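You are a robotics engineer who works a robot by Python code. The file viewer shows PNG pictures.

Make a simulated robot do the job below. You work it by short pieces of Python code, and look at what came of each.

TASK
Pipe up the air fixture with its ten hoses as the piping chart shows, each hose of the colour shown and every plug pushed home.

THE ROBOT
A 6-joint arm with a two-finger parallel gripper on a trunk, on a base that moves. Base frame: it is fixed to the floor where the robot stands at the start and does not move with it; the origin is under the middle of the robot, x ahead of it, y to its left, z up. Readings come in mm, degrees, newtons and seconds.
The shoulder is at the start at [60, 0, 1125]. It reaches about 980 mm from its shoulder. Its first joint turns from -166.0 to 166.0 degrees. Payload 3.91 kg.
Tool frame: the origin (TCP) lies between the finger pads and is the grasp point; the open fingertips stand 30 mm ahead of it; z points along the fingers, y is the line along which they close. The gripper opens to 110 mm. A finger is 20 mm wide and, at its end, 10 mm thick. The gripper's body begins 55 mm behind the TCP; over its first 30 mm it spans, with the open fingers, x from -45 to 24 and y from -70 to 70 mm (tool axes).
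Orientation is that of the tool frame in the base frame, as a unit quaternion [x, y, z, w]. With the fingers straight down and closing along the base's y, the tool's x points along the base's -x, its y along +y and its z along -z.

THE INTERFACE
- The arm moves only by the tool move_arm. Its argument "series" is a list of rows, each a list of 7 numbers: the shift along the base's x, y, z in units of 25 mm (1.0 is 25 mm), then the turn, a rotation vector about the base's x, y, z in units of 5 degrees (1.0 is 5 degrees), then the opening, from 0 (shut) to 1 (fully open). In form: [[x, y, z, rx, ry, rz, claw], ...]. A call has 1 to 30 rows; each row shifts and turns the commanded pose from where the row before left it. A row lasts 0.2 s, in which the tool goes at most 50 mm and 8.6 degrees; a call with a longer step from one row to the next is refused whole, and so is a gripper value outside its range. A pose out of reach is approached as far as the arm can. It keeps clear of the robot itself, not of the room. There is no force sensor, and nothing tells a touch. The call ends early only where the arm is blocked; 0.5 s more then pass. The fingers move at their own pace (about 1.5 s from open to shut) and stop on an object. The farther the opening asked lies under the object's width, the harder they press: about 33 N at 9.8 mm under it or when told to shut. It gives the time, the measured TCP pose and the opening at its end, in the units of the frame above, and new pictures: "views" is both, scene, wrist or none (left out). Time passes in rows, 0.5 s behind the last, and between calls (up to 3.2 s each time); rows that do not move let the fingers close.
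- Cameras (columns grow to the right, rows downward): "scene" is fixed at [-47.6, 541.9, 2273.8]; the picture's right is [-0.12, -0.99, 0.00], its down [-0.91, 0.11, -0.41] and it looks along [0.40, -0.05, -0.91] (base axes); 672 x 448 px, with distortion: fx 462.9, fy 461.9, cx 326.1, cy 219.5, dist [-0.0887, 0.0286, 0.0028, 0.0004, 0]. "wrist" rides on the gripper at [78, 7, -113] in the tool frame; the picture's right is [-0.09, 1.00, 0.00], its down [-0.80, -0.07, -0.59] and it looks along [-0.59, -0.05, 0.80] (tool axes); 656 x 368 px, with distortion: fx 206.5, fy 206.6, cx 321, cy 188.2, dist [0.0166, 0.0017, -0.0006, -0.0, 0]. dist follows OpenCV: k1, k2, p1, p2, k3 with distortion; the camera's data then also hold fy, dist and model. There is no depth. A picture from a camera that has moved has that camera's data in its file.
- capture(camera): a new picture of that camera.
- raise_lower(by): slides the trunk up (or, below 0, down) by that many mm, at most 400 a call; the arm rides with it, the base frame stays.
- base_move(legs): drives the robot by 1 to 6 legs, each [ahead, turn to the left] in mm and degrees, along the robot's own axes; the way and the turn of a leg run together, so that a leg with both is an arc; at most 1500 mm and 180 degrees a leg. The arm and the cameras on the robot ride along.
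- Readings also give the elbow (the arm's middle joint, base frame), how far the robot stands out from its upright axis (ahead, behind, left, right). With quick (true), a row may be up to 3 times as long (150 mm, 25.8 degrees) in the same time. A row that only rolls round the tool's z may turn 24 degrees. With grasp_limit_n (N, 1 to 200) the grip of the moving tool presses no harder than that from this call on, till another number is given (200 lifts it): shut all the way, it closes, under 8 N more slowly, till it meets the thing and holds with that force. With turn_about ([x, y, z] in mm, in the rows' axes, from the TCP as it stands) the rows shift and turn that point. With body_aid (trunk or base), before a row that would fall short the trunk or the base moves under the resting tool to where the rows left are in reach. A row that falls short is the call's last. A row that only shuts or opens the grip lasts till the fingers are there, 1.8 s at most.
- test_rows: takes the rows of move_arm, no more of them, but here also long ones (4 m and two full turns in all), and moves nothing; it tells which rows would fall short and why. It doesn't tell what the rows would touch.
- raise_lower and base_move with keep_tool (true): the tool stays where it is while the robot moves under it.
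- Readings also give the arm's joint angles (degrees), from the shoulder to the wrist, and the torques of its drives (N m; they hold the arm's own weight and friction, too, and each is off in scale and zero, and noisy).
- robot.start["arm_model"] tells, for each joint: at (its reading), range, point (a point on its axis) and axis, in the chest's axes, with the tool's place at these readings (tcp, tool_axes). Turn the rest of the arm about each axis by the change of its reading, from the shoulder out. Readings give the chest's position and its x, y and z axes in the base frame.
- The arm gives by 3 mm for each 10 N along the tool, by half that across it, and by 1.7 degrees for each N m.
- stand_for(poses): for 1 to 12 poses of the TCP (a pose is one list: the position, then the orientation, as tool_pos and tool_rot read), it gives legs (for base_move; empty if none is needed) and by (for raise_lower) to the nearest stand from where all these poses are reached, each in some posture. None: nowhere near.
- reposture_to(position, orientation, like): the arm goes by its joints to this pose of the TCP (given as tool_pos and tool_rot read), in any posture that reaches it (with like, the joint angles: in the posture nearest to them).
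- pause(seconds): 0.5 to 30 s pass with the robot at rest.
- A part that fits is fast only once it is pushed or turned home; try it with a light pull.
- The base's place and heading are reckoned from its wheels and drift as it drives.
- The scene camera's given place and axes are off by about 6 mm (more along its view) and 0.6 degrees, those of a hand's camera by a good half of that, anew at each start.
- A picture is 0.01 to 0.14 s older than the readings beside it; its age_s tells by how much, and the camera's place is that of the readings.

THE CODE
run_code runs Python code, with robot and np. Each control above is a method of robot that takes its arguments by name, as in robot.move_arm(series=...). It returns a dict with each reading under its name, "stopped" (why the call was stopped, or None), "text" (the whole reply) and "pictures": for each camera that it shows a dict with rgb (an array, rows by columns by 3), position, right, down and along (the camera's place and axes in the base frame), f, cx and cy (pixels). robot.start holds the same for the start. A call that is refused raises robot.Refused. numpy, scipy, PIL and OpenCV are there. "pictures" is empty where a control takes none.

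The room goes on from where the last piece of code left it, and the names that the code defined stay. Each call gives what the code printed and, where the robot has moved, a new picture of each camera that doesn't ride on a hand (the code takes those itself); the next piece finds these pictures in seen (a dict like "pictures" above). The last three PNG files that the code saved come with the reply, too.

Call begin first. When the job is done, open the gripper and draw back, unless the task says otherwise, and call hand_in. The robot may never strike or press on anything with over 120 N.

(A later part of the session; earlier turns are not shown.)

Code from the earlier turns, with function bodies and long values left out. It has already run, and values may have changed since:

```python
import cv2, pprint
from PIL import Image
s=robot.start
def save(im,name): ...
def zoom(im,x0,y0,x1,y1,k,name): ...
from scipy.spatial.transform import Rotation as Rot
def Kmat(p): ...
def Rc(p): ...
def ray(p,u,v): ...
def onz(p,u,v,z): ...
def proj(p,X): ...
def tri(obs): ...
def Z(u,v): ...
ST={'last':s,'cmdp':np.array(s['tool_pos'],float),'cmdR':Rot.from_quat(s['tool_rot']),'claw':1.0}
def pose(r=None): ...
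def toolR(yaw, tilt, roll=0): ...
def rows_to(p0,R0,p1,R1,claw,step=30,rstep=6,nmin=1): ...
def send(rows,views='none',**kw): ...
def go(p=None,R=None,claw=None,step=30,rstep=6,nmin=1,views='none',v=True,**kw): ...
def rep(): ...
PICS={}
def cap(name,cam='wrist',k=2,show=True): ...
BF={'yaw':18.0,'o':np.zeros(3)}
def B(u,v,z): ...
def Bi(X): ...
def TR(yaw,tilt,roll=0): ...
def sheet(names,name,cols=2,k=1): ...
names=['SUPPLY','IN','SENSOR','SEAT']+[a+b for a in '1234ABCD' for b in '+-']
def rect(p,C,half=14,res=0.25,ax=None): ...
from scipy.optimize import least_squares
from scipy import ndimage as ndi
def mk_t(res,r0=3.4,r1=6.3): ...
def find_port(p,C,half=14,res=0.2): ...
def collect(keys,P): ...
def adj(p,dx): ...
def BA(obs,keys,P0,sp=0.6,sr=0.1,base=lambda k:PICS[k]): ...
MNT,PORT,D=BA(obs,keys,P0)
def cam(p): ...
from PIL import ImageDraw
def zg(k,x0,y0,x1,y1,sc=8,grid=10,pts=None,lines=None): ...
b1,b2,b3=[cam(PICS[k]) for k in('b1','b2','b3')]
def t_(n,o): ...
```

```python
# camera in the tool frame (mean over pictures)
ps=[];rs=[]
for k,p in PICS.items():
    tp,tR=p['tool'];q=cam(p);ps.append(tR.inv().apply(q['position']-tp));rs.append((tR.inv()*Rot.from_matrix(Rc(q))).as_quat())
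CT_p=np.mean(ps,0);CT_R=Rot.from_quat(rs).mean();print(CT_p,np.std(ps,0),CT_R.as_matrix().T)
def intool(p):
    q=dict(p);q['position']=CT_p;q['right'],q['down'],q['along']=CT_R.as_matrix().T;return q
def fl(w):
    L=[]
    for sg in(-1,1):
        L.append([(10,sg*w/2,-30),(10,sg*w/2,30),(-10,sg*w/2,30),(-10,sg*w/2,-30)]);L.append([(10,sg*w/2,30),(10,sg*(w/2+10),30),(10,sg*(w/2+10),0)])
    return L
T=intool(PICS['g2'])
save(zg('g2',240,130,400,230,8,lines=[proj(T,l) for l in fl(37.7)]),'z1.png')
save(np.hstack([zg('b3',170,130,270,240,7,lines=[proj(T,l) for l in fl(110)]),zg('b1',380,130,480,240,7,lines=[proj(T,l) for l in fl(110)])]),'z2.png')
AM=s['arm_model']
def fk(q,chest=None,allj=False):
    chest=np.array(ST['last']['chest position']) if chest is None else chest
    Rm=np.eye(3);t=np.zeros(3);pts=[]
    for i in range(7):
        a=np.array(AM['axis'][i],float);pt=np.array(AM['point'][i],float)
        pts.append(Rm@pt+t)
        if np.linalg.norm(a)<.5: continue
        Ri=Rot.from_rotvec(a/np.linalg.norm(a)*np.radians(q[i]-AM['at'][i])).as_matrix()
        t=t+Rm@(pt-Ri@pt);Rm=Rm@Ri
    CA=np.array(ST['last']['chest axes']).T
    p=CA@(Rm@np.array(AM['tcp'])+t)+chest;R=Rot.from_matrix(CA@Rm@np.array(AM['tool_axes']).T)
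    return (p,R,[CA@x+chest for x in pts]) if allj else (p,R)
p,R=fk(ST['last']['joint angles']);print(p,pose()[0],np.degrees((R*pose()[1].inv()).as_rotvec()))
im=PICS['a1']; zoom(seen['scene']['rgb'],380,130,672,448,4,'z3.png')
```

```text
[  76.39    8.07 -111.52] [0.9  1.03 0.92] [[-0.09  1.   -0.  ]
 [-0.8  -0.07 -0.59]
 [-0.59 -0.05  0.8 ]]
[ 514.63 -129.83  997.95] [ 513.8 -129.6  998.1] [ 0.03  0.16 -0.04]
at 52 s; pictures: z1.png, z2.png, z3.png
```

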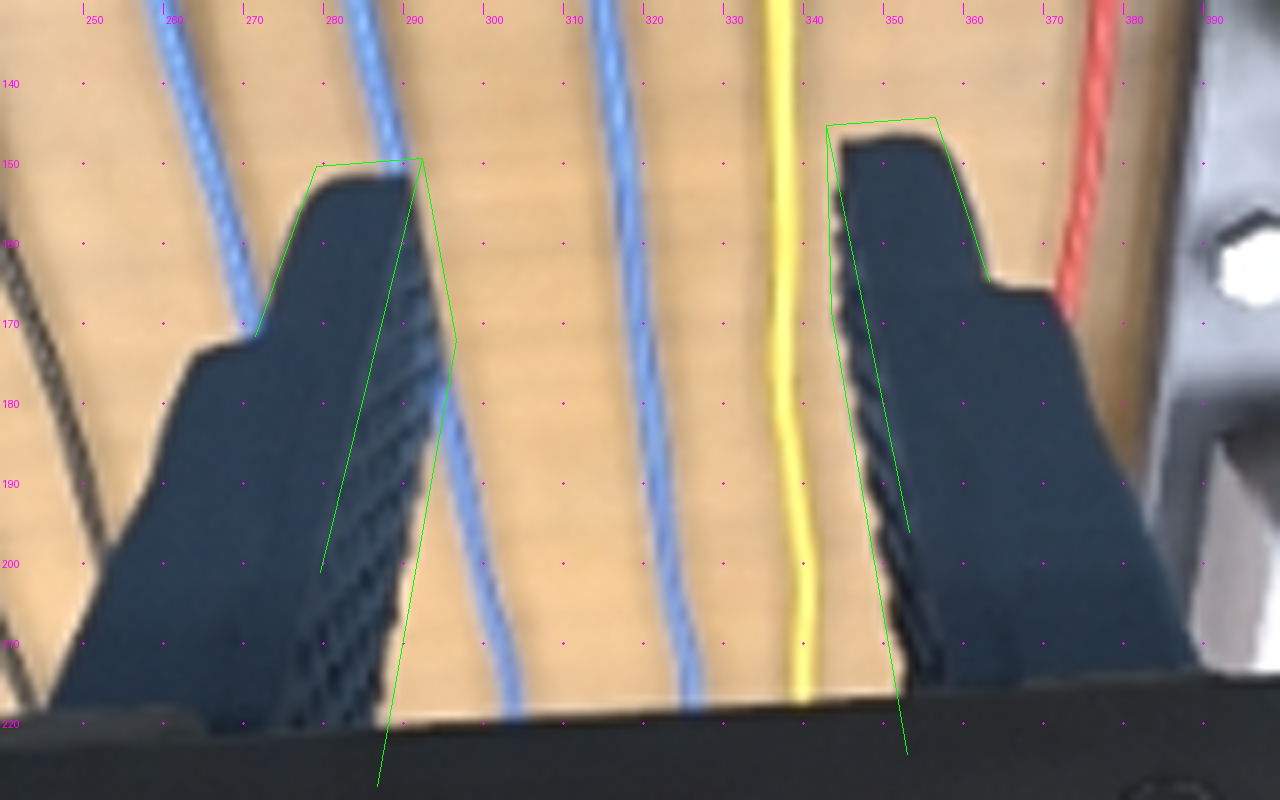

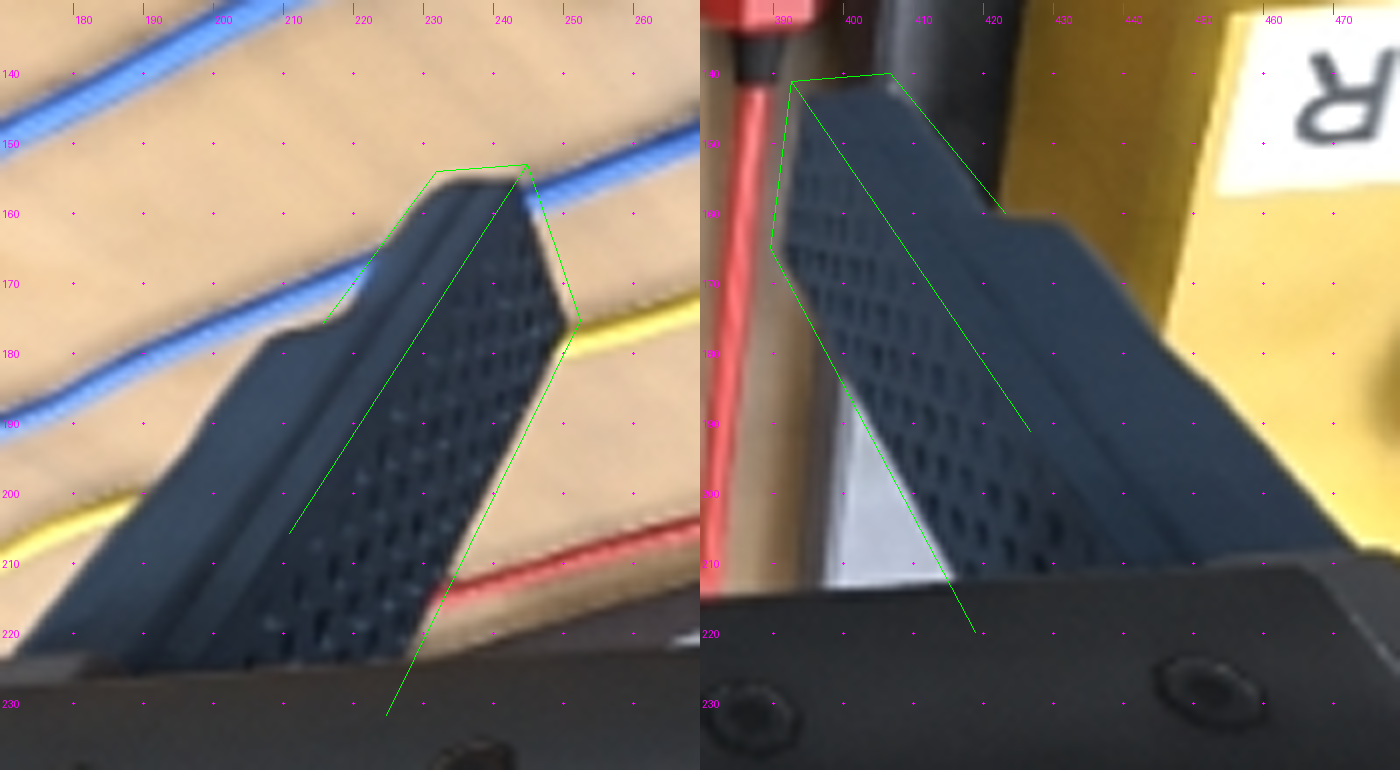

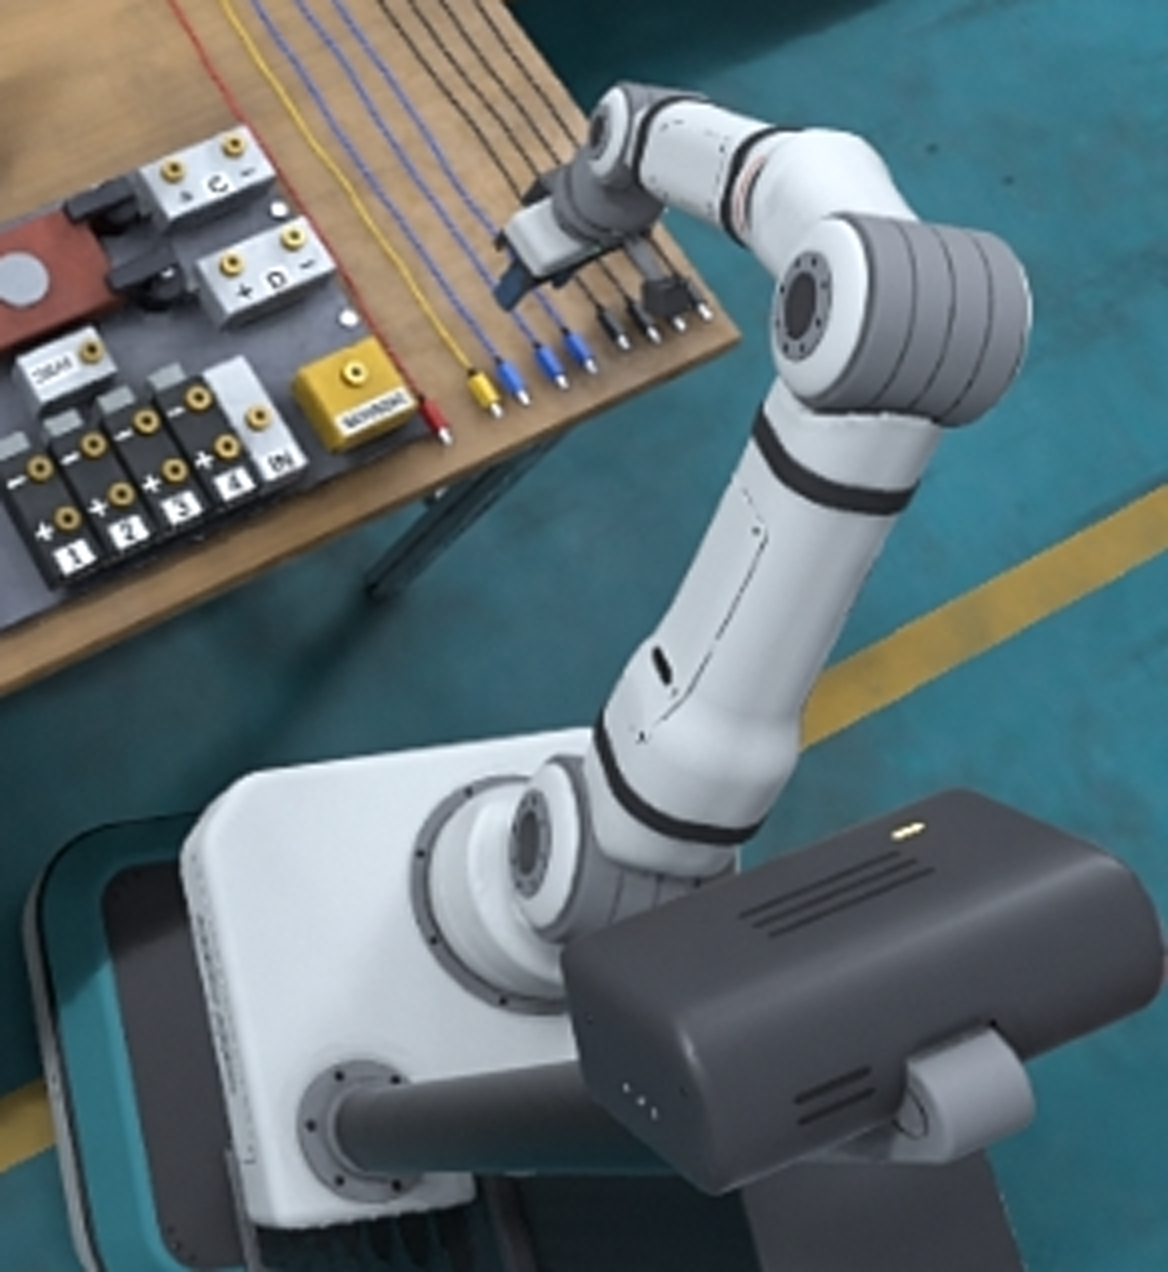

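```python
DIM=dict(L=26.,Rh=8.08,Ls=13.5,rs=3.4,ch=0.9)
def plug_edges(F,Rm,campos,dim=None,n=8):
    # F: centre of the body's front face, Rm columns: e1 (to a hex corner), e2, d (to the tip). gives points, tangents, weights
    D=dim or DIM;c=(campos-F)@Rm;P=[];Tn=[];Wt=[]
    ang=np.radians(np.arange(7)*60);V=np.c_[np.cos(ang),np.sin(ang),0*ang]*D['Rh']
    an=ang[:6]+np.radians(30);N=np.c_[np.cos(an),np.sin(an),0*an];vis=N@c>D['Rh']*.866
    ez=np.array([0,0,1.])
    def seg(a,b,m,w):
        t=(np.arange(m)+.5)/m*.8+.1;P.append(a+np.outer(t,b-a));Tn.append(np.tile((b-a)/np.linalg.norm(b-a),(m,1)));Wt.append(np.full(m,w))
    for i in range(6):
        a,b=vis[i-1],vis[i]
        if a or b: seg(V[i],V[i]-ez*D['L'],n+4,1. if a!=b else .5)
        if vis[i]:
            seg(V[i],V[i+1],4,1.);seg(V[i]-ez*D['L'],V[i+1]-ez*D['L'],4,1.)
    rho=np.hypot(c[0],c[1]);ph=np.arctan2(c[1],c[0]);dl=np.arccos(min(1,D['rs']/rho))
    for sg in(-1,1):
        e=np.array([np.cos(ph+sg*dl),np.sin(ph+sg*dl),0])*D['rs'];seg(e+ez*3,e+ez*(D['Ls']-D['ch']),n,.5)
    a=ph+np.linspace(-.9,.9,6);P.append(np.c_[np.cos(a)*D['rs'],np.sin(a)*D['rs'],0*a+D['Ls']-D['ch']]);Tn.append(np.c_[-np.sin(a),np.cos(a),0*a]);Wt.append(np.full(6,1.))
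    return np.vstack(P),np.vstack(Tn),np.concatenate(Wt)
def plug_lines(F,Rm,dim=None):
    D=dim or DIM;ang=np.radians(np.arange(7)*60);V=np.c_[np.cos(ang),np.sin(ang),0*ang]*D['Rh'];ez=np.array([0,0,1.])
    a=np.linspace(0,2*np.pi,17);C=np.c_[np.cos(a),np.sin(a),0*a]
    L=[V,V-ez*D['L'],C*D['rs']+ez*(D['Ls']-D['ch'])]+[np.array([V[i],V[i]-ez*D['L']]) for i in range(6)]
    return [F+l@Rm.T for l in L]
def samp(im,uv): return cv2.remap(im,uv[...,0].astype(np.float32),uv[...,1].astype(np.float32),cv2.INTER_CUBIC)
def hit_box(o,X,lo,hi):
    d=X-o
    with np.errstate(divide='ignore',invalid='ignore'):
        t0=(lo-o)/d;t1=(hi-o)/d
    tn=np.minimum(t0,t1).max(1);tf=np.maximum(t0,t1).min(1);return (tn<tf)&(tn<1)&(tf>0)
def occl(p,X,mg=1.0):
    Xt=CT_R.apply((X-p['position'])@Rc(p))+CT_p;w=p['width']/2+.7
    uv=proj(p,X);bad=(uv[:,1]>228-(uv[:,0]-170)*.058-3)&(uv[:,0]>120)&(uv[:,0]<510)|(uv[:,0]<3)|(uv[:,0]>652)|(uv[:,1]<3)|(uv[:,1]>364)
    for sg in(-1,1):
        for y1,z1 in((10,30),(17,0)):
            ys=sorted([sg*(w-mg),sg*(w+y1+mg)]);bad|=hit_box(CT_p,Xt,np.array([-11-mg,ys[0],-60]),np.array([9+mg,ys[1],z1+mg]))
    return bad
def edge_meas(p,F,Rm,dim,rng,mg=1.0):
    P,Tn,W=plug_edges(F,Rm,p['position'],dim);X=F+P@Rm.T
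    uv=proj(p,X);t=proj(p,X+Tn@Rm.T*.3)-uv;t/=np.linalg.norm(t,axis=1)[:,None];nr=np.c_[-t[:,1],t[:,0]]
    if 'f32' not in p: p['f32']=p['rgb'].astype(np.float32)
    ss=np.arange(-rng,rng+.01,.125);Q=uv[:,None]+ss[None,:,None]*nr[:,None]
    g=np.linalg.norm(samp(p['f32'],Q+.6*nr[:,None])-samp(p['f32'],Q-.6*nr[:,None]),axis=2)
    g=ndi.gaussian_filter1d(g,2,axis=1,mode='nearest')
    j=np.argmax(g*np.exp(-ss**2/(2*(rng*1.2)**2)),1)
    for it in range(6):
        jj=np.clip(j,1,len(ss)-2);ar=np.arange(len(j));j=np.where(g[ar,jj+1]>g[ar,jj],jj+1,np.where(g[ar,jj-1]>g[ar,jj],jj-1,jj))
    gm=g[np.arange(len(j)),j];ok=(j>0)&(j<len(ss)-1)&(gm>14)&~occl(p,X,mg)
    return ok,P,uv+ss[j][:,None]*nr,nr,W*np.minimum(gm/40,1)
def fit_plug(pics,model,x0,prior=None,rngs=(4,3,2,1.5,1.5),mg=1.0):
    x=np.array(x0,float)
    for rng in rngs:
        F,Rm,dim=model(x);M=[edge_meas(p,F,Rm,dim,rng,mg) for p in pics]
        d0=dict(dim or DIM)
        def f(x):
            F,Rm,dim=model(x);D=dim or DIM;out=[]
            for p,(ok,P,q,nr,W) in zip(pics,M):
                if ok.sum()==0: continue
                P=P[ok].copy();st=P[:,2]>.1
                P[st,:2]*=D['rs']/d0['rs'];P[st,2]*=(D['Ls']-D['ch'])/(d0['Ls']-d0['ch']);P[~st,:2]*=D['Rh']/d0['Rh'];P[~st,2]*=D['L']/d0['L']
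                out.append(((proj(p,F+P@Rm.T)-q[ok])*nr[ok]).sum(1)*W[ok]/.3)
            if prior is not None: out.append((x-np.array(x0,float))/np.array(prior,float))
            return np.concatenate(out)
        so=least_squares(f,x,loss='cauchy',f_scale=max(1,rng/1.5));x=so.x
    nok=sum(m[0].sum() for m in M);res=so.fun[:nok]
    try: sd=np.sqrt(np.diag(np.linalg.inv(so.jac.T@so.jac)))
    except Exception: sd=x*np.nan
    return x,dict(n=int(nok),inl=int((np.abs(res)<1.5).sum()),sd=sd,M=M)
def table_frame(yaw,roll=0,pitch=0):
    d=Rot.from_euler('z',yaw+BF['yaw'],degrees=True)*Rot.from_euler('y',pitch,degrees=True)
    Rm=d.as_matrix()@np.array([[0,0,1.],[1,0,0],[0,1,0]])
    return Rm@Rot.from_euler('z',roll,degrees=True).as_matrix()
def mt(x): return B(*x[:3]),table_frame(x[3]),None
def mtd(x): return B(*x[:3]),table_frame(x[3]),dict(L=x[4],Rh=x[5],Ls=x[6],rs=x[7],ch=.9)
outs=[]
for nm,(u,v) in {'yel':(402.3,-260),'b1':(402.5,-283),'b2':(403,-320)}.items():
    for k in ('b1','b2','b3'):
        p=cam(PICS[k]);x,inf=fit_plug([p],mtd,[u,v,857,180,26,8.08,13.5,3.4],prior=[5,5,.01,5,2,1,2,1]);print(nm,k,x,inf['n'],inf['inl'])
        F,Rm,dim=mtd(x);c=proj(p,F-Rm[:,2]*6)[0].astype(int);c[1]=max(c[1],45)
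        outs.append(zg(p,c[0]-45,c[1]-40,c[0]+45,c[1]+40,5,0,pts=inf['M'][0][2][inf['M'][0][0]],lines=[proj(p,l) for l in plug_lines(F,Rm,dim)]))
save(np.vstack([np.hstack(outs[i:i+3]) for i in(0,3,6)]),'z.png')
```

```text
yel b1 [ 401.74 -260.45  857.    179.7    26.21    7.99   13.11    2.2 ] 94 87
yel b2 [ 401.97 -259.5   857.    180.57   27.18    8.03   13.91    3.1 ] 92 83
yel b3 [ 402.8  -259.11  857.    178.63   26.87    7.54   13.27    1.91] 88 80
b1 b1 [ 401.1  -283.77  857.    179.47   27.2     9.56   13.04    2.56] 67 61
b1 b2 [ 400.58 -282.37  857.    188.06   26.04    7.79    7.82    1.91] 44 33
b1 b3 [ 402.97 -280.15  857.    180.92   26.86    9.73   13.71    7.23] 52 48
b2 b1 [ 400.36 -320.84  857.    184.13   25.82    5.67   13.7     3.57] 82 62
b2 b2 [ 405.83 -320.68  857.    182.24   26.53    5.99   14.2     2.77] 64 55
b2 b3 [ 401.05 -317.54  857.    180.28   26.77   10.4    13.5     5.6 ] 39 37
at 52 s; pictures: z.png
```

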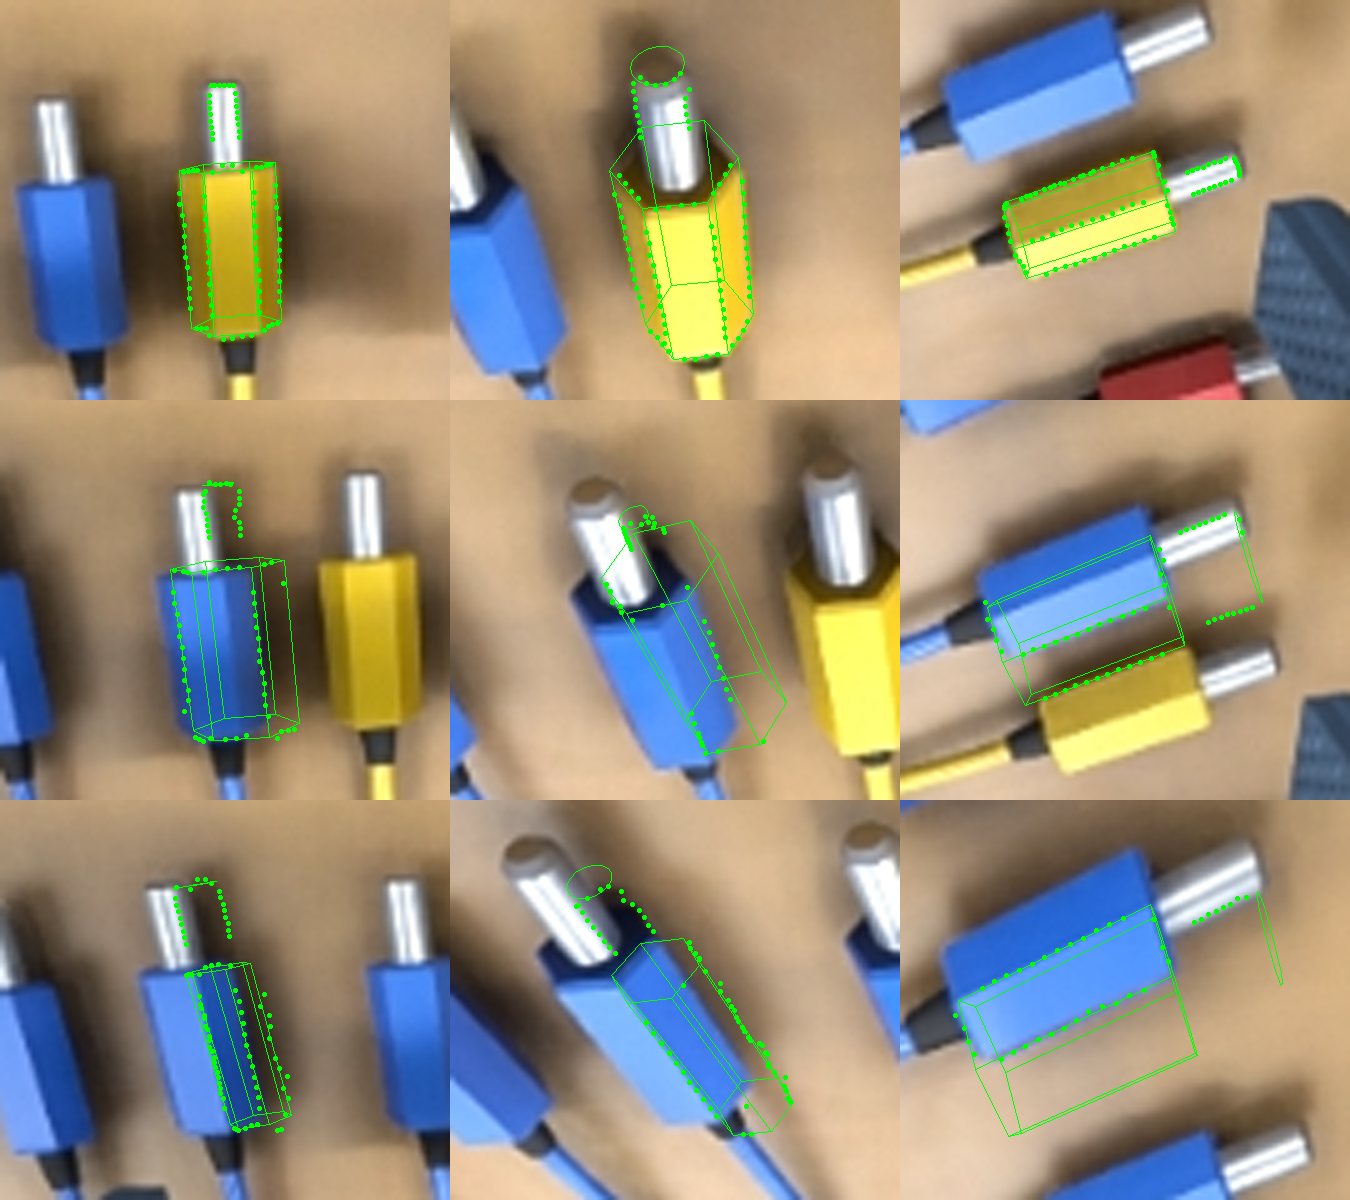

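```python
def ortho(p,u0,u1,v0,v1,z,res=.5,grid=20,mark=None):
    us=np.arange(u1,u0-1e-6,-res);vs=np.arange(v1,v0-1e-6,-res);V,U=np.meshgrid(vs,us)
    X=Rot.from_euler('z',BF['yaw'],degrees=True).apply(np.c_[U.ravel(),V.ravel(),np.full(U.size,z)])+BF['o']
    Xc=(X-p['position'])@Rc(p);zc=np.maximum(Xc[:,2],1e-3);x=Xc[:,0]/zc;y=Xc[:,1]/zc;r2=x*x+y*y;k=p['dist'];rad=1+k[0]*r2+k[1]*r2*r2
    uv=np.c_[p['f']*(x*rad+2*k[2]*x*y+k[3]*(r2+2*x*x))+p['cx'],p['fy']*(y*rad+k[2]*(r2+2*y*y)+2*k[3]*x*y)+p['cy']];uv[(Xc[:,2]<1)|(r2>6)]=-10
    I=Image.fromarray(samp(p['rgb'],uv.reshape(len(us),len(vs),2)));d=ImageDraw.Draw(I);T=lambda u,v:((v1-v)/res,(u1-u)/res)
    if grid:
        for u in range(int(np.ceil(u0/grid))*grid,int(u1)+1,grid):
            d.text((1,T(u,0)[1]-5),str(u),fill=(255,0,255))
            for v in range(int(np.ceil(v0/grid))*grid,int(v1)+1,grid): a,b=T(u,v);d.ellipse([a-1,b-1,a+1,b+1],fill=(255,0,255))
        for v in range(int(np.ceil(v0/grid))*grid,int(v1)+1,grid): d.text((T(0,v)[0]-10,1),str(v),fill=(255,0,255))
    for (u,v) in (mark or []): a,b=T(u,v);d.ellipse([a-3,b-3,a+3,b+3],outline=(0,255,0))
    return np.array(I)
DIM.update(L=26.5,Ls=13.7,rs=3.3)
def escore(p,F,Rm,mg=1.0):
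    P,Tn,W=plug_edges(F,Rm,p['position']);keep=(P[:,2]<.1)|(P[:,2]>DIM['Ls']-DIM['ch']-.01);P,Tn,W=P[keep],Tn[keep],W[keep];X=F+P@Rm.T
    uv=proj(p,X);t=proj(p,X+Tn@Rm.T*.3)-uv;t/=np.linalg.norm(t,axis=1)[:,None];nr=np.c_[-t[:,1],t[:,0]]
    if 'f32' not in p: p['f32']=p['rgb'].astype(np.float32)
    g=np.linalg.norm(samp(p['f32'],(uv+1.*nr)[None])-samp(p['f32'],(uv-1.*nr)[None]),axis=2)[0]
    ok=~occl(p,X,mg);return (np.sqrt(np.minimum(g,120))*W*ok).sum()/(W*ok).sum().clip(W.sum()*.5)
import itertools
def coarse(pics,model,x0,ranges):
    best=None
    for dx in itertools.product(*ranges):
        x=np.array(x0,float)+dx;F,Rm,_=model(x);sc=sum(escore(p,F,Rm) for p in pics)
        if best is None or sc>best[0]: best=(sc,x)
    return best[1]
_em=edge_meas
def edge_meas(p,F,Rm,dim,rng,mg=1.0):
    ok,P,q,nr,W=_em(p,F,Rm,dim,rng,mg);ok=ok&((P[:,2]<.1)|(P[:,2]>(dim or DIM)['Ls']-DIM['ch']-.01));return ok,P,q,nr,W
def show_fit(p,F,Rm,inf=None,h=45,sc=5,extra=None):
    c=proj(p,F-Rm[:,2]*6)[0].astype(int);c=np.clip(c,[h,h],[656-h,368-h])
    a=zg(p,c[0]-h,c[1]-h,c[0]+h,c[1]+h,sc,0,pts=None if inf is None else inf['M'][0][2][inf['M'][0][0]],lines=[proj(p,l) for l in plug_lines(F,Rm)]+(extra or []))
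    return a
def fit_table(p,u,v,yaw,z=857,r=4,ry=8):
    x=coarse([p],mt,[u,v,z,yaw],[np.arange(-r,r+.1,1),np.arange(-r,r+.1,1),[0],np.arange(-ry,ry+.1,4)])
    x,inf=fit_plug([p],mt,x,prior=[5,5,.01,10],rngs=(2,1.5,1.5));return x,inf
p=cam(PICS['g2'])
save(ortho(p,360,520,-510,-170,857,.25),'z.png')
```

```text
at 52 s; pictures: z.png
```

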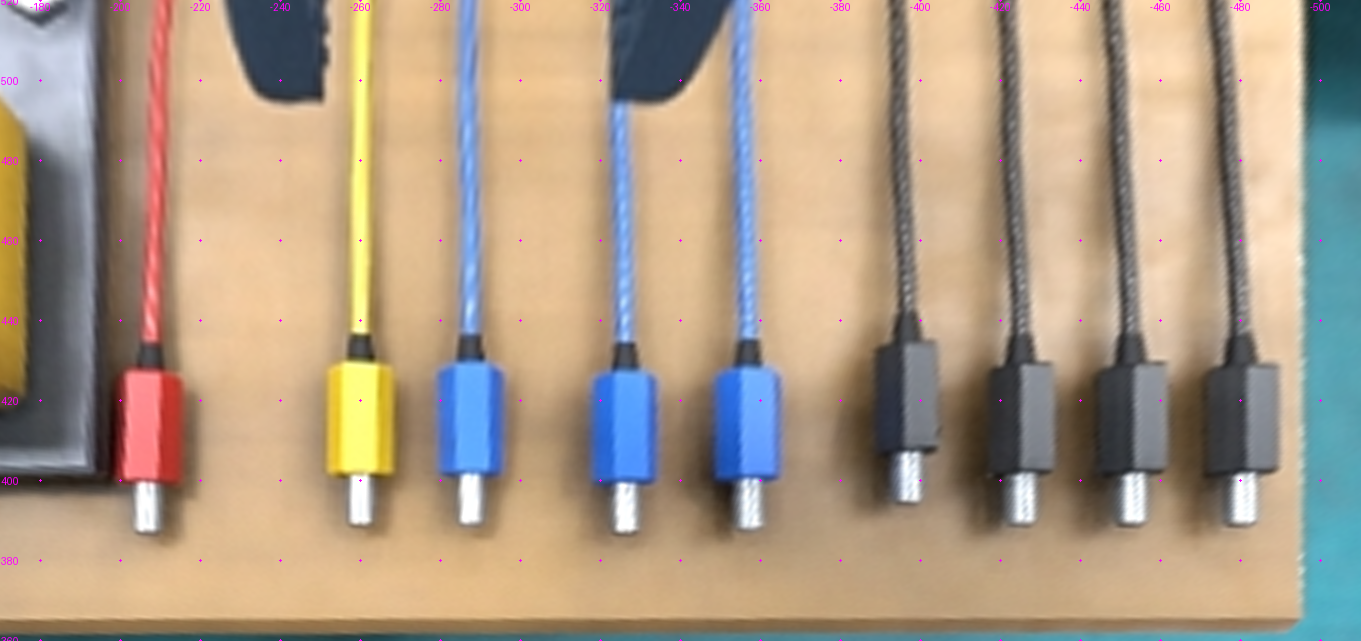

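```python
LIM=np.array(AM['range'],float);ACT=[0,1,3,4,5,6]
_ax=[np.array(a,float)/max(1e-9,np.linalg.norm(a)) for a in AM['axis']];_pt=np.array(AM['point'],float)
def fkj(q):
    Rm=np.eye(3);t=np.zeros(3);A=[];Pp=[]
    for i in ACT:
        A.append(Rm@_ax[i]);Pp.append(Rm@_pt[i]+t)
        Ri=cv2.Rodrigues(_ax[i]*np.radians(q[i]-AM['at'][i]))[0];t=t+Rm@(_pt[i]-Ri@_pt[i]);Rm=Rm@Ri
    return Rm@np.array(AM['tcp'])+t,Rm@np.array(AM['tool_axes']).T,np.array(A),np.array(Pp)
def ik(p,R,q0,chest=None,CA=None):
    chest=np.array(ST['last']['chest position']) if chest is None else np.array(chest);CA=np.array(ST['last']['chest axes']).T if CA is None else CA
    p=CA.T@(np.array(p)-chest);Rt=CA.T@R.as_matrix();q=np.array(q0,float)
    for it in range(60):
        x,Rm,A,Pp=fkj(q);e=np.r_[p-x,200*Rot.from_matrix(Rt@Rm.T).as_rotvec()]
        if np.linalg.norm(e)<.05: break
        J=np.r_[np.cross(A,x-Pp).T,200*A.T];dq=np.degrees(np.linalg.solve(J.T@J+25*np.eye(6),J.T@e));q[ACT]+=dq*min(1,15/np.abs(dq).max())
    return q,np.linalg.norm(e)
def margin(q): return min(min(q[i]-LIM[i,0],LIM[i,1]-q[i]) for i in ACT)
def ik_all(p,R,chest=None,CA=None):
    out=[];ch=np.array(ST['last']['chest position']) if chest is None else np.array(chest);C_=np.array(ST['last']['chest axes']).T if CA is None else CA
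    wc=C_.T@(np.array(p)-205*R.as_matrix()[:,2]-ch);q1=-np.degrees(np.arctan2(wc[1],wc[0]-60))
    for q7 in(0,120,-120):
        q,e=ik(p,R,[q1,30,0,100,0,50,q7],chest,CA)
        if e<.5: break
    else: return []
    for qq in(q,q*[1,1,1,1,1,-1,1]+[0,0,0,0,180,0,180]):
        qq=(qq+180)%360-180;out.append(qq)
    return sorted(out,key=lambda x:-x[5])
def simpath(way,q0=None,p0=None,R0=None,chest=None,v=True):
    q=np.array(ST['last']['joint angles'] if q0 is None else q0,float);p0=ST['cmdp'] if p0 is None else p0;R0=ST['cmdR'] if R0 is None else R0;ok=True
    for p1,R1 in way:
        rv=(R1*R0.inv()).as_rotvec();n=int(max(2,np.linalg.norm(np.array(p1)-p0)/20,np.degrees(np.linalg.norm(rv))/4));mm=1e9;me=0;mj=0;m6=1e9
        for i in range(1,n+1):
            qn,e=ik(p0+(np.array(p1)-p0)*i/n,Rot.from_rotvec(rv*i/n)*R0,q,chest);mj=max(mj,np.abs(qn-q).max());q=qn;mm=min(mm,margin(q));me=max(me,e);m6=min(m6,abs(q[5]))
        if v: print('  q',np.round(q).astype(int),'margin %.0f err %.1f jump %.0f min|q6| %.0f'%(mm,me,mj,m6))
        ok=ok and mm>1 and me<.5;p0,R0=np.array(p1),R1
    return ok,q
AL=40.
def dn(al): a=np.radians(al);return np.array([np.sin(a),0,np.cos(a)]),np.array([np.cos(a),0,-np.sin(a)])
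def pick_pose(u,v,yaw,al=AL,foot=16.,clear=1.0,zt=850.):
    # (u,v): the body's front face; yaw: where the tip points. The finger's low corner stands 'foot' behind the front face, 'clear' over the bench
    R=TR(yaw+180,-(90-al));dv=np.array([np.cos(np.radians(yaw)),np.sin(np.radians(yaw))])
    c=B(u-foot*dv[0],v-foot*dv[1],zt+clear);return c-R.apply([-10.6,0,29.4]),R
def ins_pose(n,h,dz=0,al=AL):
    R=TR(h,al);d,nn=dn(al);Ft=np.array([-10.6,0,29.4])+16*d+6.5*nn
    return PORT[n]+[0,0,dz]-R.apply(Ft),R
def showik(p,R,lab='',dz=0):
    ch=np.array(ST['last']['chest position'])+[0,0,dz]
    print(lab,[(np.round(q[ACT]).astype(int).tolist(),int(margin(q))) for q in ik_all(p,R,ch)])
for v in(-260,-480):
    for dz in(0,60): showik(*pick_pose(402,v,180),'near %d dz%d'%(v,dz),dz)
for v in(-203,-260,-400):
    showik(*pick_pose(950,v,0),'far %d'%v)
for yw in(0,-30,-60,-90,-120): showik(*pick_pose(650,-340,yw),'mid yaw %d'%yw)
for n in('SENSOR','4+','1-','SEAT','C-','B+'):
    for h in(0,45,90,135,180,-135,-90,-45): showik(*ins_pose(n,h),'%s h%d'%(n,h))
```

```text
near -260 dz0 [([7, 58, 90, -19, 80, -13], 35), ([7, 58, 90, 161, -80, 167], 2)]
near -260 dz60 [([7, 65, 87, -19, 76, -12], 39), ([7, 65, 87, 161, -76, 168], 3)]
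near -480 dz0 [([23, 72, 56, -30, 93, -31], 22), ([23, 72, 56, 150, -93, 149], 14)]
near -480 dz60 [([23, 79, 51, -30, 91, -30], 23), ([23, 79, 51, 150, -91, 150], 14)]
far -203 [([-3, 76, 47, 57, 13, 114], 41), ([-3, 76, 47, -123, -13, -66], 40)]
far -260 [([1, 81, 38, 49, 19, 120], 36), ([1, 81, 38, -131, -19, -60], 32)]
far -400 []
mid yaw 0 [([21, 53, 105, 123, 35, 25], 41), ([21, 53, 105, -57, -35, -155], 16)]
mid yaw -30 [([10, 51, 111, -177, 32, -1], -13), ([10, 51, 111, 3, -32, 179], -6)]
mid yaw -60 [([0, 53, 104, -118, 36, -27], 43), ([0, 53, 104, 62, -36, 153], 19)]
mid yaw -90 [([-5, 60, 85, -73, 51, -45], 58), ([-5, 60, 85, 107, -51, 135], 37)]
mid yaw -120 [([-5, 72, 57, -49, 77, -50], 38), ([-5, 72, 57, 131, -77, 130], 32)]
SENSOR h0 [([9, 26, 149, 151, 36, -176], -4), ([9, 26, 149, -29, -36, 4], -1)]
SENSOR h45 [([21, 31, 133, 78, 41, -156], 13), ([21, 31, 133, -102, -41, 24], 13)]
SENSOR h90 [([17, 39, 113, 38, 60, -153], 18), ([17, 39, 113, -142, -60, 27], 21)]
SENSOR h135 [([7, 46, 98, 14, 75, -168], 4), ([7, 46, 98, -166, -75, 12], -2)]
SENSOR h180 [([-5, 46, 96, -8, 77, 172], 0), ([-5, 46, 96, 172, -77, -8], -7)]
SENSOR h-135 [([-16, 41, 108, -31, 64, 156], 16), ([-16, 41, 108, 149, -64, -24], 15)]
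SENSOR h-90 [([-22, 33, 128, -66, 45, 153], 18), ([-22, 33, 128, 114, -45, -27], 18)]
SENSOR h-45 [([-14, 27, 146, -132, 35, 172], 0), ([-14, 27, 146, 48, -35, -8], 0)]
4+ h0 [([-18, 25, 155, -179, 40, -180], -15), ([-18, 25, 155, 1, -40, 0], -8)]
4+ h45 [([3, 27, 145, 106, 37, -169], 1), ([3, 27, 145, -74, -37, 11], 1)]
4+ h90 [([3, 34, 126, 51, 50, -155], 16), ([3, 34, 126, -129, -50, 25], 21)]
4+ h135 [([-6, 41, 109, 23, 67, -163], 9), ([-6, 41, 109, -157, -67, 17], 6)]
4+ h180 [([-18, 44, 102, 0, 74, -180], -7), ([-18, 44, 102, -180, -74, 0], -15)]
4+ h-135 [([-30, 41, 108, -22, 67, 163], 9), ([-30, 41, 108, 158, -67, -17], 5)]
4+ h-90 [([-39, 34, 125, -51, 51, 155], 16), ([-39, 34, 125, 129, -51, -25], 21)]
4+ h-45 [([-39, 27, 145, -104, 37, 168], 2), ([-39, 27, 145, 76, -37, -12], 2)]
1- h0 [([-45, 28, 142, -146, 32, 172], 0), ([-45, 28, 142, 34, -32, -8], 4)]
1- h45 [([-25, 29, 140, 132, 32, -167], 4), ([-25, 29, 140, -48, -32, 13], 6)]
1- h90 [([-17, 35, 122, 65, 45, -148], 24), ([-17, 35, 122, -115, -45, 32], 24)]
1- h135 [([-22, 44, 101, 32, 67, -152], 19), ([-22, 44, 101, -148, -67, 28], 15)]
1- h180 [([-32, 50, 88, 9, 81, -170], 1), ([-32, 50, 88, -171, -81, 10], -6)]
1- h-135 [([-43, 50, 89, -13, 80, 167], 5), ([-43, 50, 89, 167, -80, -13], -3)]
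1- h-90 [([-52, 43, 105, -36, 63, 150], 21), ([-52, 43, 105, 144, -63, -30], 20)]
1- h-45 [([-55, 34, 126, -74, 42, 149], 21), ([-55, 34, 126, 106, -42, -31], 21)]
SEAT h0 [([-27, 30, 135, -166, 26, 174], -2), ([-27, 30, 135, 14, -26, -6], 11)]
SEAT h45 [([-11, 33, 128, 105, 31, -151], 18), ([-11, 33, 128, -75, -31, 29], 18)]
SEAT h90 [([-8, 42, 107, 52, 53, -140], 31), ([-8, 42, 107, -128, -53, 40], 36)]
SEAT h135 [([-13, 52, 85, 25, 77, -152], 19), ([-13, 52, 85, -155, -77, 28], 9)]
SEAT h180 [([-23, 57, 72, 3, 90, -176], -3), ([-23, 57, 72, -177, -90, 4], -12)]
SEAT h-135 [([-33, 54, 79, -19, 83, 159], 13), ([-33, 54, 79, 161, -83, -21], 2)]
SEAT h-90 [([-40, 45, 100, -43, 61, 143], 29), ([-40, 45, 100, 137, -61, -37], 26)]
SEAT h-45 [([-40, 35, 122, -84, 37, 144], 24), ([-40, 35, 122, 96, -37, -36], 24)]
C- h0 [([-1, 40, 111, 132, 14, -146], 25), ([-1, 40, 111, -48, -14, 34], 36)]
C- h45 [([8, 47, 94, 63, 43, -121], 51), ([8, 47, 94, -117, -43, 59], 46)]
C- h90 [([8, 62, 63, 37, 78, -130], 37), ([8, 62, 63, -143, -78, 50], 20)]
C- h135 []
C- h180 []
C- h-135 [([-15, 70, 46, -28, 93, 138], 21), ([-15, 70, 46, 152, -93, -42], 12)]
C- h-90 [([-18, 53, 82, -50, 58, 123], 48), ([-18, 53, 82, 130, -58, -57], 33)]
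C- h-45 [([-14, 42, 106, -91, 25, 125], 40), ([-14, 42, 106, 89, -25, -55], 40)]
B+ h0 [([-51, 46, 97, -85, 21, 111], 50), ([-51, 46, 97, 95, -21, -69], 50)]
B+ h45 [([-39, 45, 99, 95, 15, -114], 48), ([-39, 45, 99, -85, -15, 66], 48)]
B+ h90 [([-32, 55, 77, 53, 51, -112], 59), ([-32, 55, 77, -127, -51, 68], 37)]
B+ h135 [([-33, 78, 28, 34, 95, -123], 19), ([-33, 78, 28, -146, -95, 57], 18)]
B+ h180 []
B+ h-135 []
B+ h-90 []
B+ h-45 [([-56, 58, 72, -49, 57, 114], 57), ([-56, 58, 72, 131, -57, -66], 33)]
at 52 s; pictures: none, as the robot has not moved
```

```python
def toolfrom(p):
    R=Rot.from_matrix(Rc(p))*CT_R.inv();return p['position']-R.apply(CT_p),R
def look(name,show=False):
    p=cam(cap(name,show=show));tp,tR=toolfrom(p);mp,mR=pose()
    ST['bias']=(0.7*tp+0.3*mp)-ST['cmdp'];ST['rbias']=np.degrees((tR*ST['cmdR'].inv()).as_rotvec());return p
pp,pR=pick_pose(402,-256,180)
way=[(pp+[0,0,130],pR),(pp+[0,0,40],pR)]
print(simpath(way))
go(*way[0],claw=24/110);go(*way[1])
p=look('y1',True);print(ST['bias'],ST['rbias'])
x,inf=fit_table(p,402,-260,180);print(x,inf['n'],inf['inl']);F,Rm,_=mt(x);save(show_fit(p,F,Rm,inf,60),'z.png')
```

```text
q [  7  44   0  93 -18  90 -16] margin 25 err 0.0 jump 5 min|q6| 44
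  q [  7  53   0  92 -18  82 -13] margin 27 err 0.0 jump 2 min|q6| 82
(np.True_, array([  6.5 ,  53.3 ,   0.  ,  92.3 , -18.39,  82.22, -13.45]))
t 54.5 p [ 490.6 -112.  1006.8] err [-0.19  0.96 -1.22] rerr [-0.01  0.28 -0.1 ] w 24.0 q [6.3, 44.5, 0.0, 93.0, -18.1, 90.3, -16.0] chest [0.7, 0.5, 1125.0]
t 55.8 p [ 493.2 -112.3  916. ] err [ 2.41  0.66 -2.02] rerr [0.11 0.19 0.12] w 24.0 q [6.3, 53.8, 0.0, 91.7, -18.2, 82.6, -13.5] chest [0.9, 0.6, 1125.0]
[ 2.34  1.86 -2.66] [0.1  0.25 0.01]
[ 404.28 -259.2   857.    180.42] 78 73
at 56 s; pictures: scene, y1.png, z.png
```

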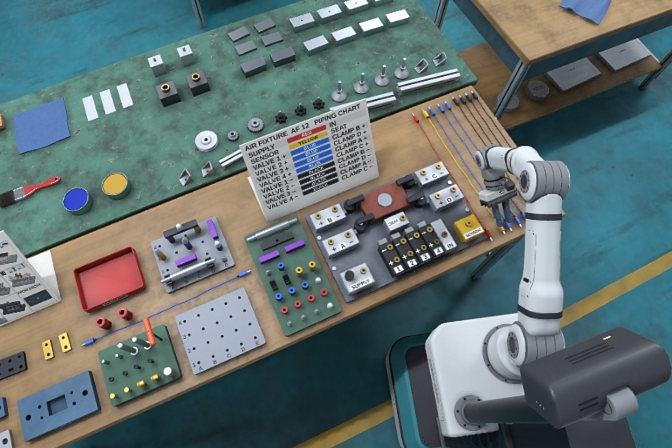

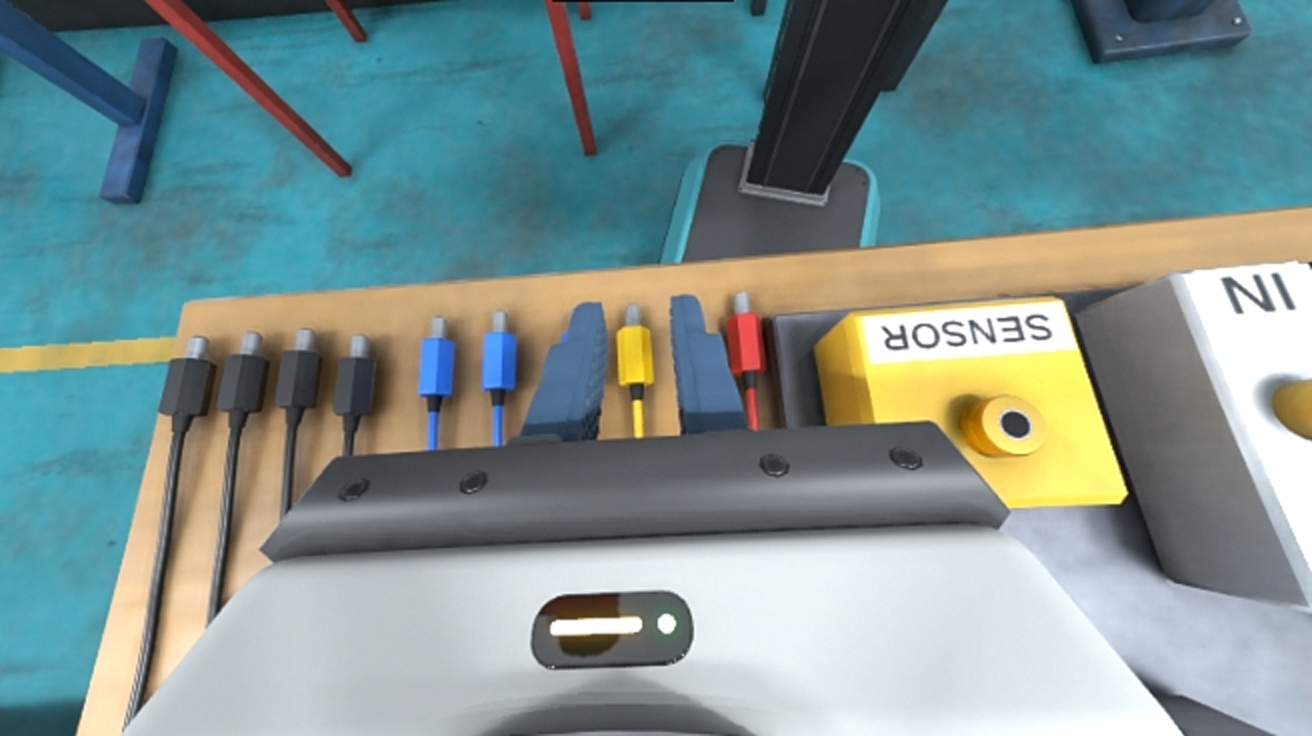

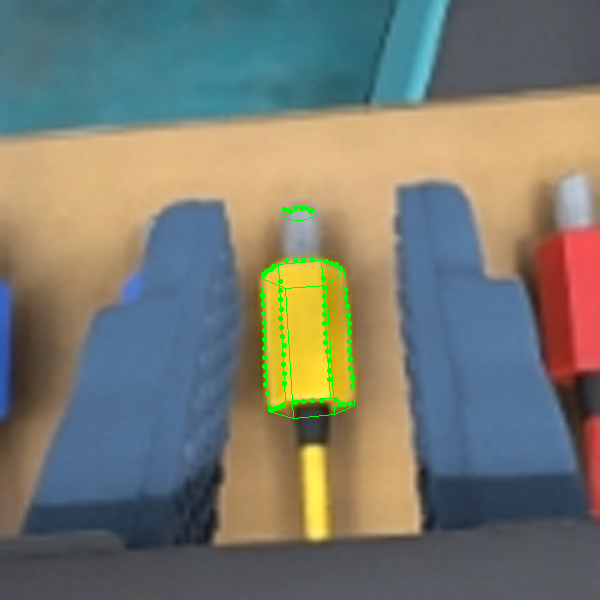

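```python
def rel_go(p,tp_want,tR_want,**kw):
    tp,tR=toolfrom(p);return go(ST['cmdp']+(tp_want-tp),(tR_want*tR.inv())*ST['cmdR'],**kw)
def side_off(x,off):
    a=np.radians(x[3]);return x[0]-np.sin(a)*off,x[1]+np.cos(a)*off   # off>0: to the left of the way the tip points
pp,pR=pick_pose(*side_off(x,-4),x[3]);rel_go(p,pp+[0,0,16],pR,step=10)
p=look('y2');x,inf=fit_table(p,x[0],x[1],x[3],r=3,ry=4);print(x,inf['n'],inf['inl']);F,Rm,_=mt(x);a=show_fit(p,F,Rm,inf,60)
pp,pR=pick_pose(*side_off(x,-4),x[3]);print('delta',Bi(pp)-Bi(toolfrom(p)[0]))
rel_go(p,pp+[0,0,2],pR,step=5)
p=look('y3');x,inf=fit_table(p,x[0],x[1],x[3],r=2,ry=4);print(x,inf['n'],inf['inl']);F,Rm,_=mt(x);b=show_fit(p,F,Rm,inf,60)
pp,pR=pick_pose(*side_off(x,-4),x[3]);print('delta',Bi(pp)-Bi(toolfrom(p)[0]),ST['bias'],ST['last']['joint torques'])
save(np.hstack([a,b]),'z.png')
```

```text
t 56.9 p [ 490.6 -111.4  895.2] err [ 0.28  2.27 -1.75] rerr [0.15 0.07 0.02] w 24.0 q [6.3, 55.6, 0.0, 91.7, -18.6, 80.3, -13.0] chest [0.7, 0.5, 1125.0]
[ 402.79 -259.68  857.    179.99] 75 60
delta [  0.65  -0.62 -19.22]
t 58.1 p [ 492.7 -112.3  878.4] err [ 1.57  1.76 -1.33] rerr [0.18 0.04 0.16] w 24.0 q [6.4, 58.1, 0.0, 90.3, -18.4, 79.9, -12.6] chest [0.8, 0.5, 1124.9]
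[ 402.79 -258.05  857.    179.32] 63 58
delta [-0.11  0.03 -0.38] [ 0.54  2.52 -1.33] [-1.05, -23.55, -0.24, -3.86, -0.27, 0.64, 0.17]
at 58 s; pictures: scene, z.png
```

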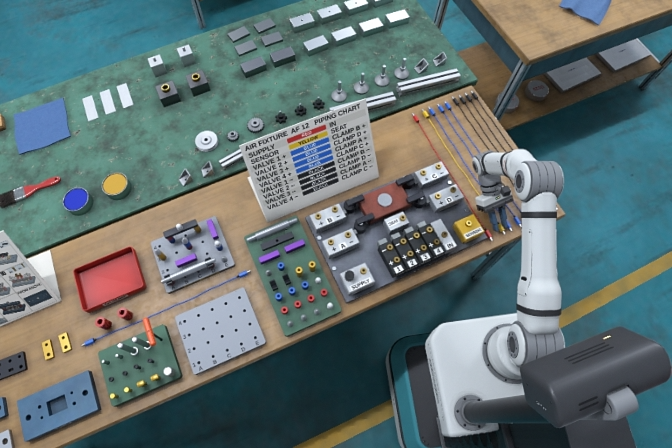

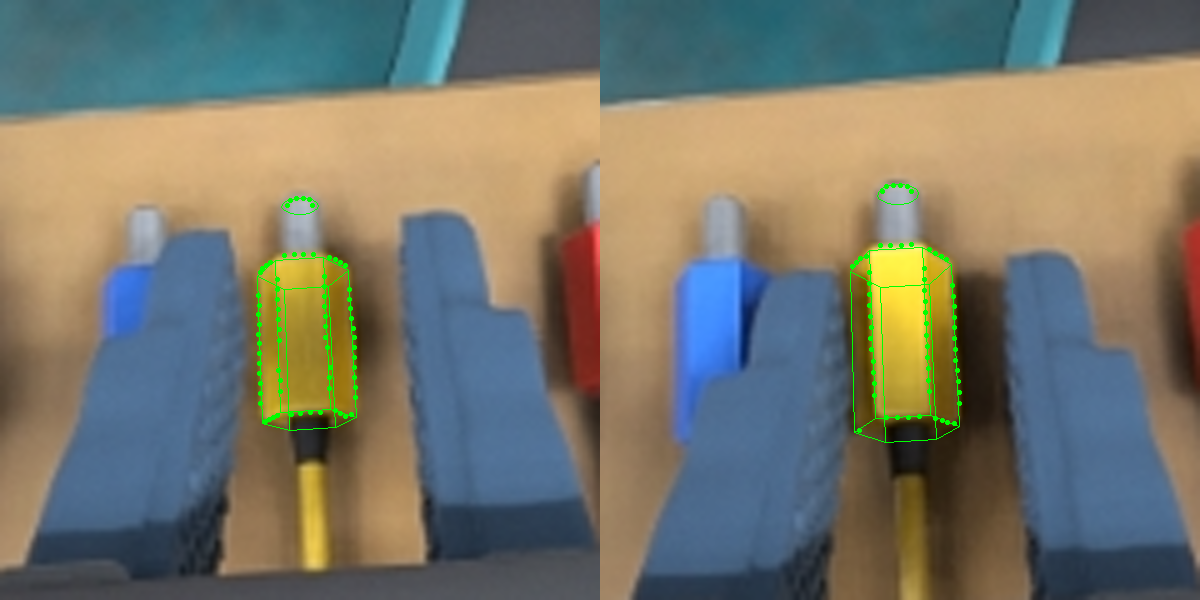

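```python
for i in range(4):
    go(ST['cmdp']+[0,0,-1],nmin=2,v=False);p=look('t%d'%i)
    x2,inf=fit_plug([p],mt,x,prior=[5,5,3,10],rngs=(2,1.5,1.5));F,Rm,_=mt(x2);tp,tR=toolfrom(p)
    print(i,'cmd',ST['cmdp'],'meas',pose()[0],'cam',tp,'fk',fk(ST['last']['joint angles'])[0],'tq',ST['last']['joint torques'],'F in tool',tR.inv().apply(F-tp),inf['sd'])
```

```text
0 cmd [ 491.13 -114.06  878.73] meas [ 493.  -112.3  878.1] cam [ 491.56 -111.2   878.09] fk [ 492.55 -111.99  877.25] tq [-1.25, -23.33, -0.29, -4.1, -0.29, 0.78, 0.12] F in tool [ 5.49 -3.59 36.31] [0.28 0.11 0.66 0.42]
1 cmd [ 491.13 -114.06  877.73] meas [ 492.3 -111.9  876.8] cam [ 493.16 -110.92  876.19] fk [ 492.4  -112.02  877.14] tq [-1.2, -22.18, -0.3, -3.99, -0.25, 0.3, 0.07] F in tool [ 5.8  -3.59 35.97] [0.28 0.12 0.7  0.41]
2 cmd [ 491.13 -114.06  876.73] meas [ 492.3 -111.9  876.7] cam [ 492.23 -111.54  877.59] fk [ 492.38 -112.31  876.95] tq [-1.45, -20.37, -0.08, -3.48, -0.07, -0.51, 0.07] F in tool [ 5.62 -3.6  36.45] [0.29 0.13 0.74 0.44]
3 cmd [ 491.13 -114.06  875.73] meas [ 492.4 -111.9  876.7] cam [ 492.33 -111.52  877.63] fk [ 493.34 -111.64  877.24] tq [-1.38, -19.25, 0.05, -2.41, 0.21, -0.75, 0.03] F in tool [ 5.76 -3.57 36.14] [0.26 0.12 0.66 0.4 ]
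at 60 s; pictures: scene
```

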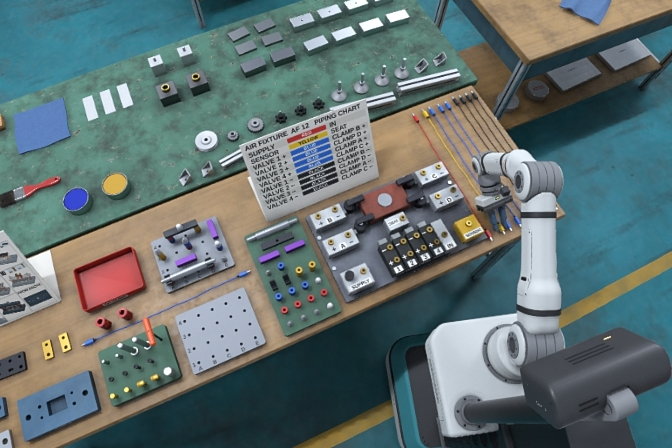

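```python
go(ST['cmdp']+[0,0,2.8],nmin=2)
go(claw=0.0)
p=look('y4')
def mh(x):
    # plug in the tool frame: n offset from the low corner, along, y, alpha, roll, skew
    d0,n0=dn(AL);Ft=np.array([-10.6,0,29.4])+x[0]*n0+x[1]*d0+[0,x[2],0];d,nn=dn(x[3])
    Rm=np.c_[nn,np.cross(d,nn),d];Rm=Rot.from_rotvec(nn*np.radians(x[5])).as_matrix()@Rm@Rot.from_euler('z',x[4],degrees=True).as_matrix()
    return Ft,Rm,None
def fit_held(p,x0=(7.5,16,0,AL,0,0),prior=(3,3,1,4,15,2),rl=(-30,-15,0,15),da=3):
    T=intool(p);x=coarse([T],mh,x0,[[0],np.arange(-da,da+.1,1),[-1,0,1],[0],rl,[0]])
    x,inf=fit_plug([T],mh,x,prior=prior,rngs=(2,1.5,1.5,1.2),mg=0.2);F,Rm,_=mh(x)
    print('held',x,inf['n'],inf['inl'],'sd',inf['sd'],'tip',F+Rm[:,2]*DIM['Ls']);return x,show_fit(T,F,Rm,inf,40,7)
xh,a=fit_held(p)
go(ST['cmdp']+[0,0,40],step=10)
p=look('y5',True);xh,b=fit_held(p);save(np.hstack([a,b]),'z.png')
```

```text
t 60.7 p [ 492.4 -111.9  876.7] err [ 1.27  2.16 -1.83] rerr [0.02 0.38 0.2 ] w 24.0 q [6.3, 58.4, 0.0, 89.9, -18.5, 80.2, -12.5] chest [0.4, 0.6, 1124.8]
t 61.7 p [ 492.8 -112.3  876.3] err [ 1.67  1.76 -2.23] rerr [0.08 0.02 0.21] w 14.5 q [6.3, 58.2, 0.0, 90.2, -18.4, 79.8, -12.4] chest [0.5, 0.7, 1124.9]
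held [ 10.69  14.83  -0.18  38.26 -30.36   1.01] 48 44 sd [2.   1.08 0.18 1.92 1.26 0.54] tip [15.6  -0.42 44.65]
t 62.9 p [ 491.9 -111.3  916.1] err [ 0.77  2.76 -2.43] rerr [-0.   -0.14  0.25] w 14.5 q [6.4, 53.6, 0.0, 91.9, -18.3, 82.4, -13.3] chest [0.7, 0.5, 1124.9]
held [ 10.7   14.88  -0.19  39.76 -31.27   1.45] 54 46 sd [1.46 0.75 0.17 1.3  1.17 0.41] tip [15.93 -0.54 44.45]
at 63 s; pictures: scene, y5.png, z.png
```

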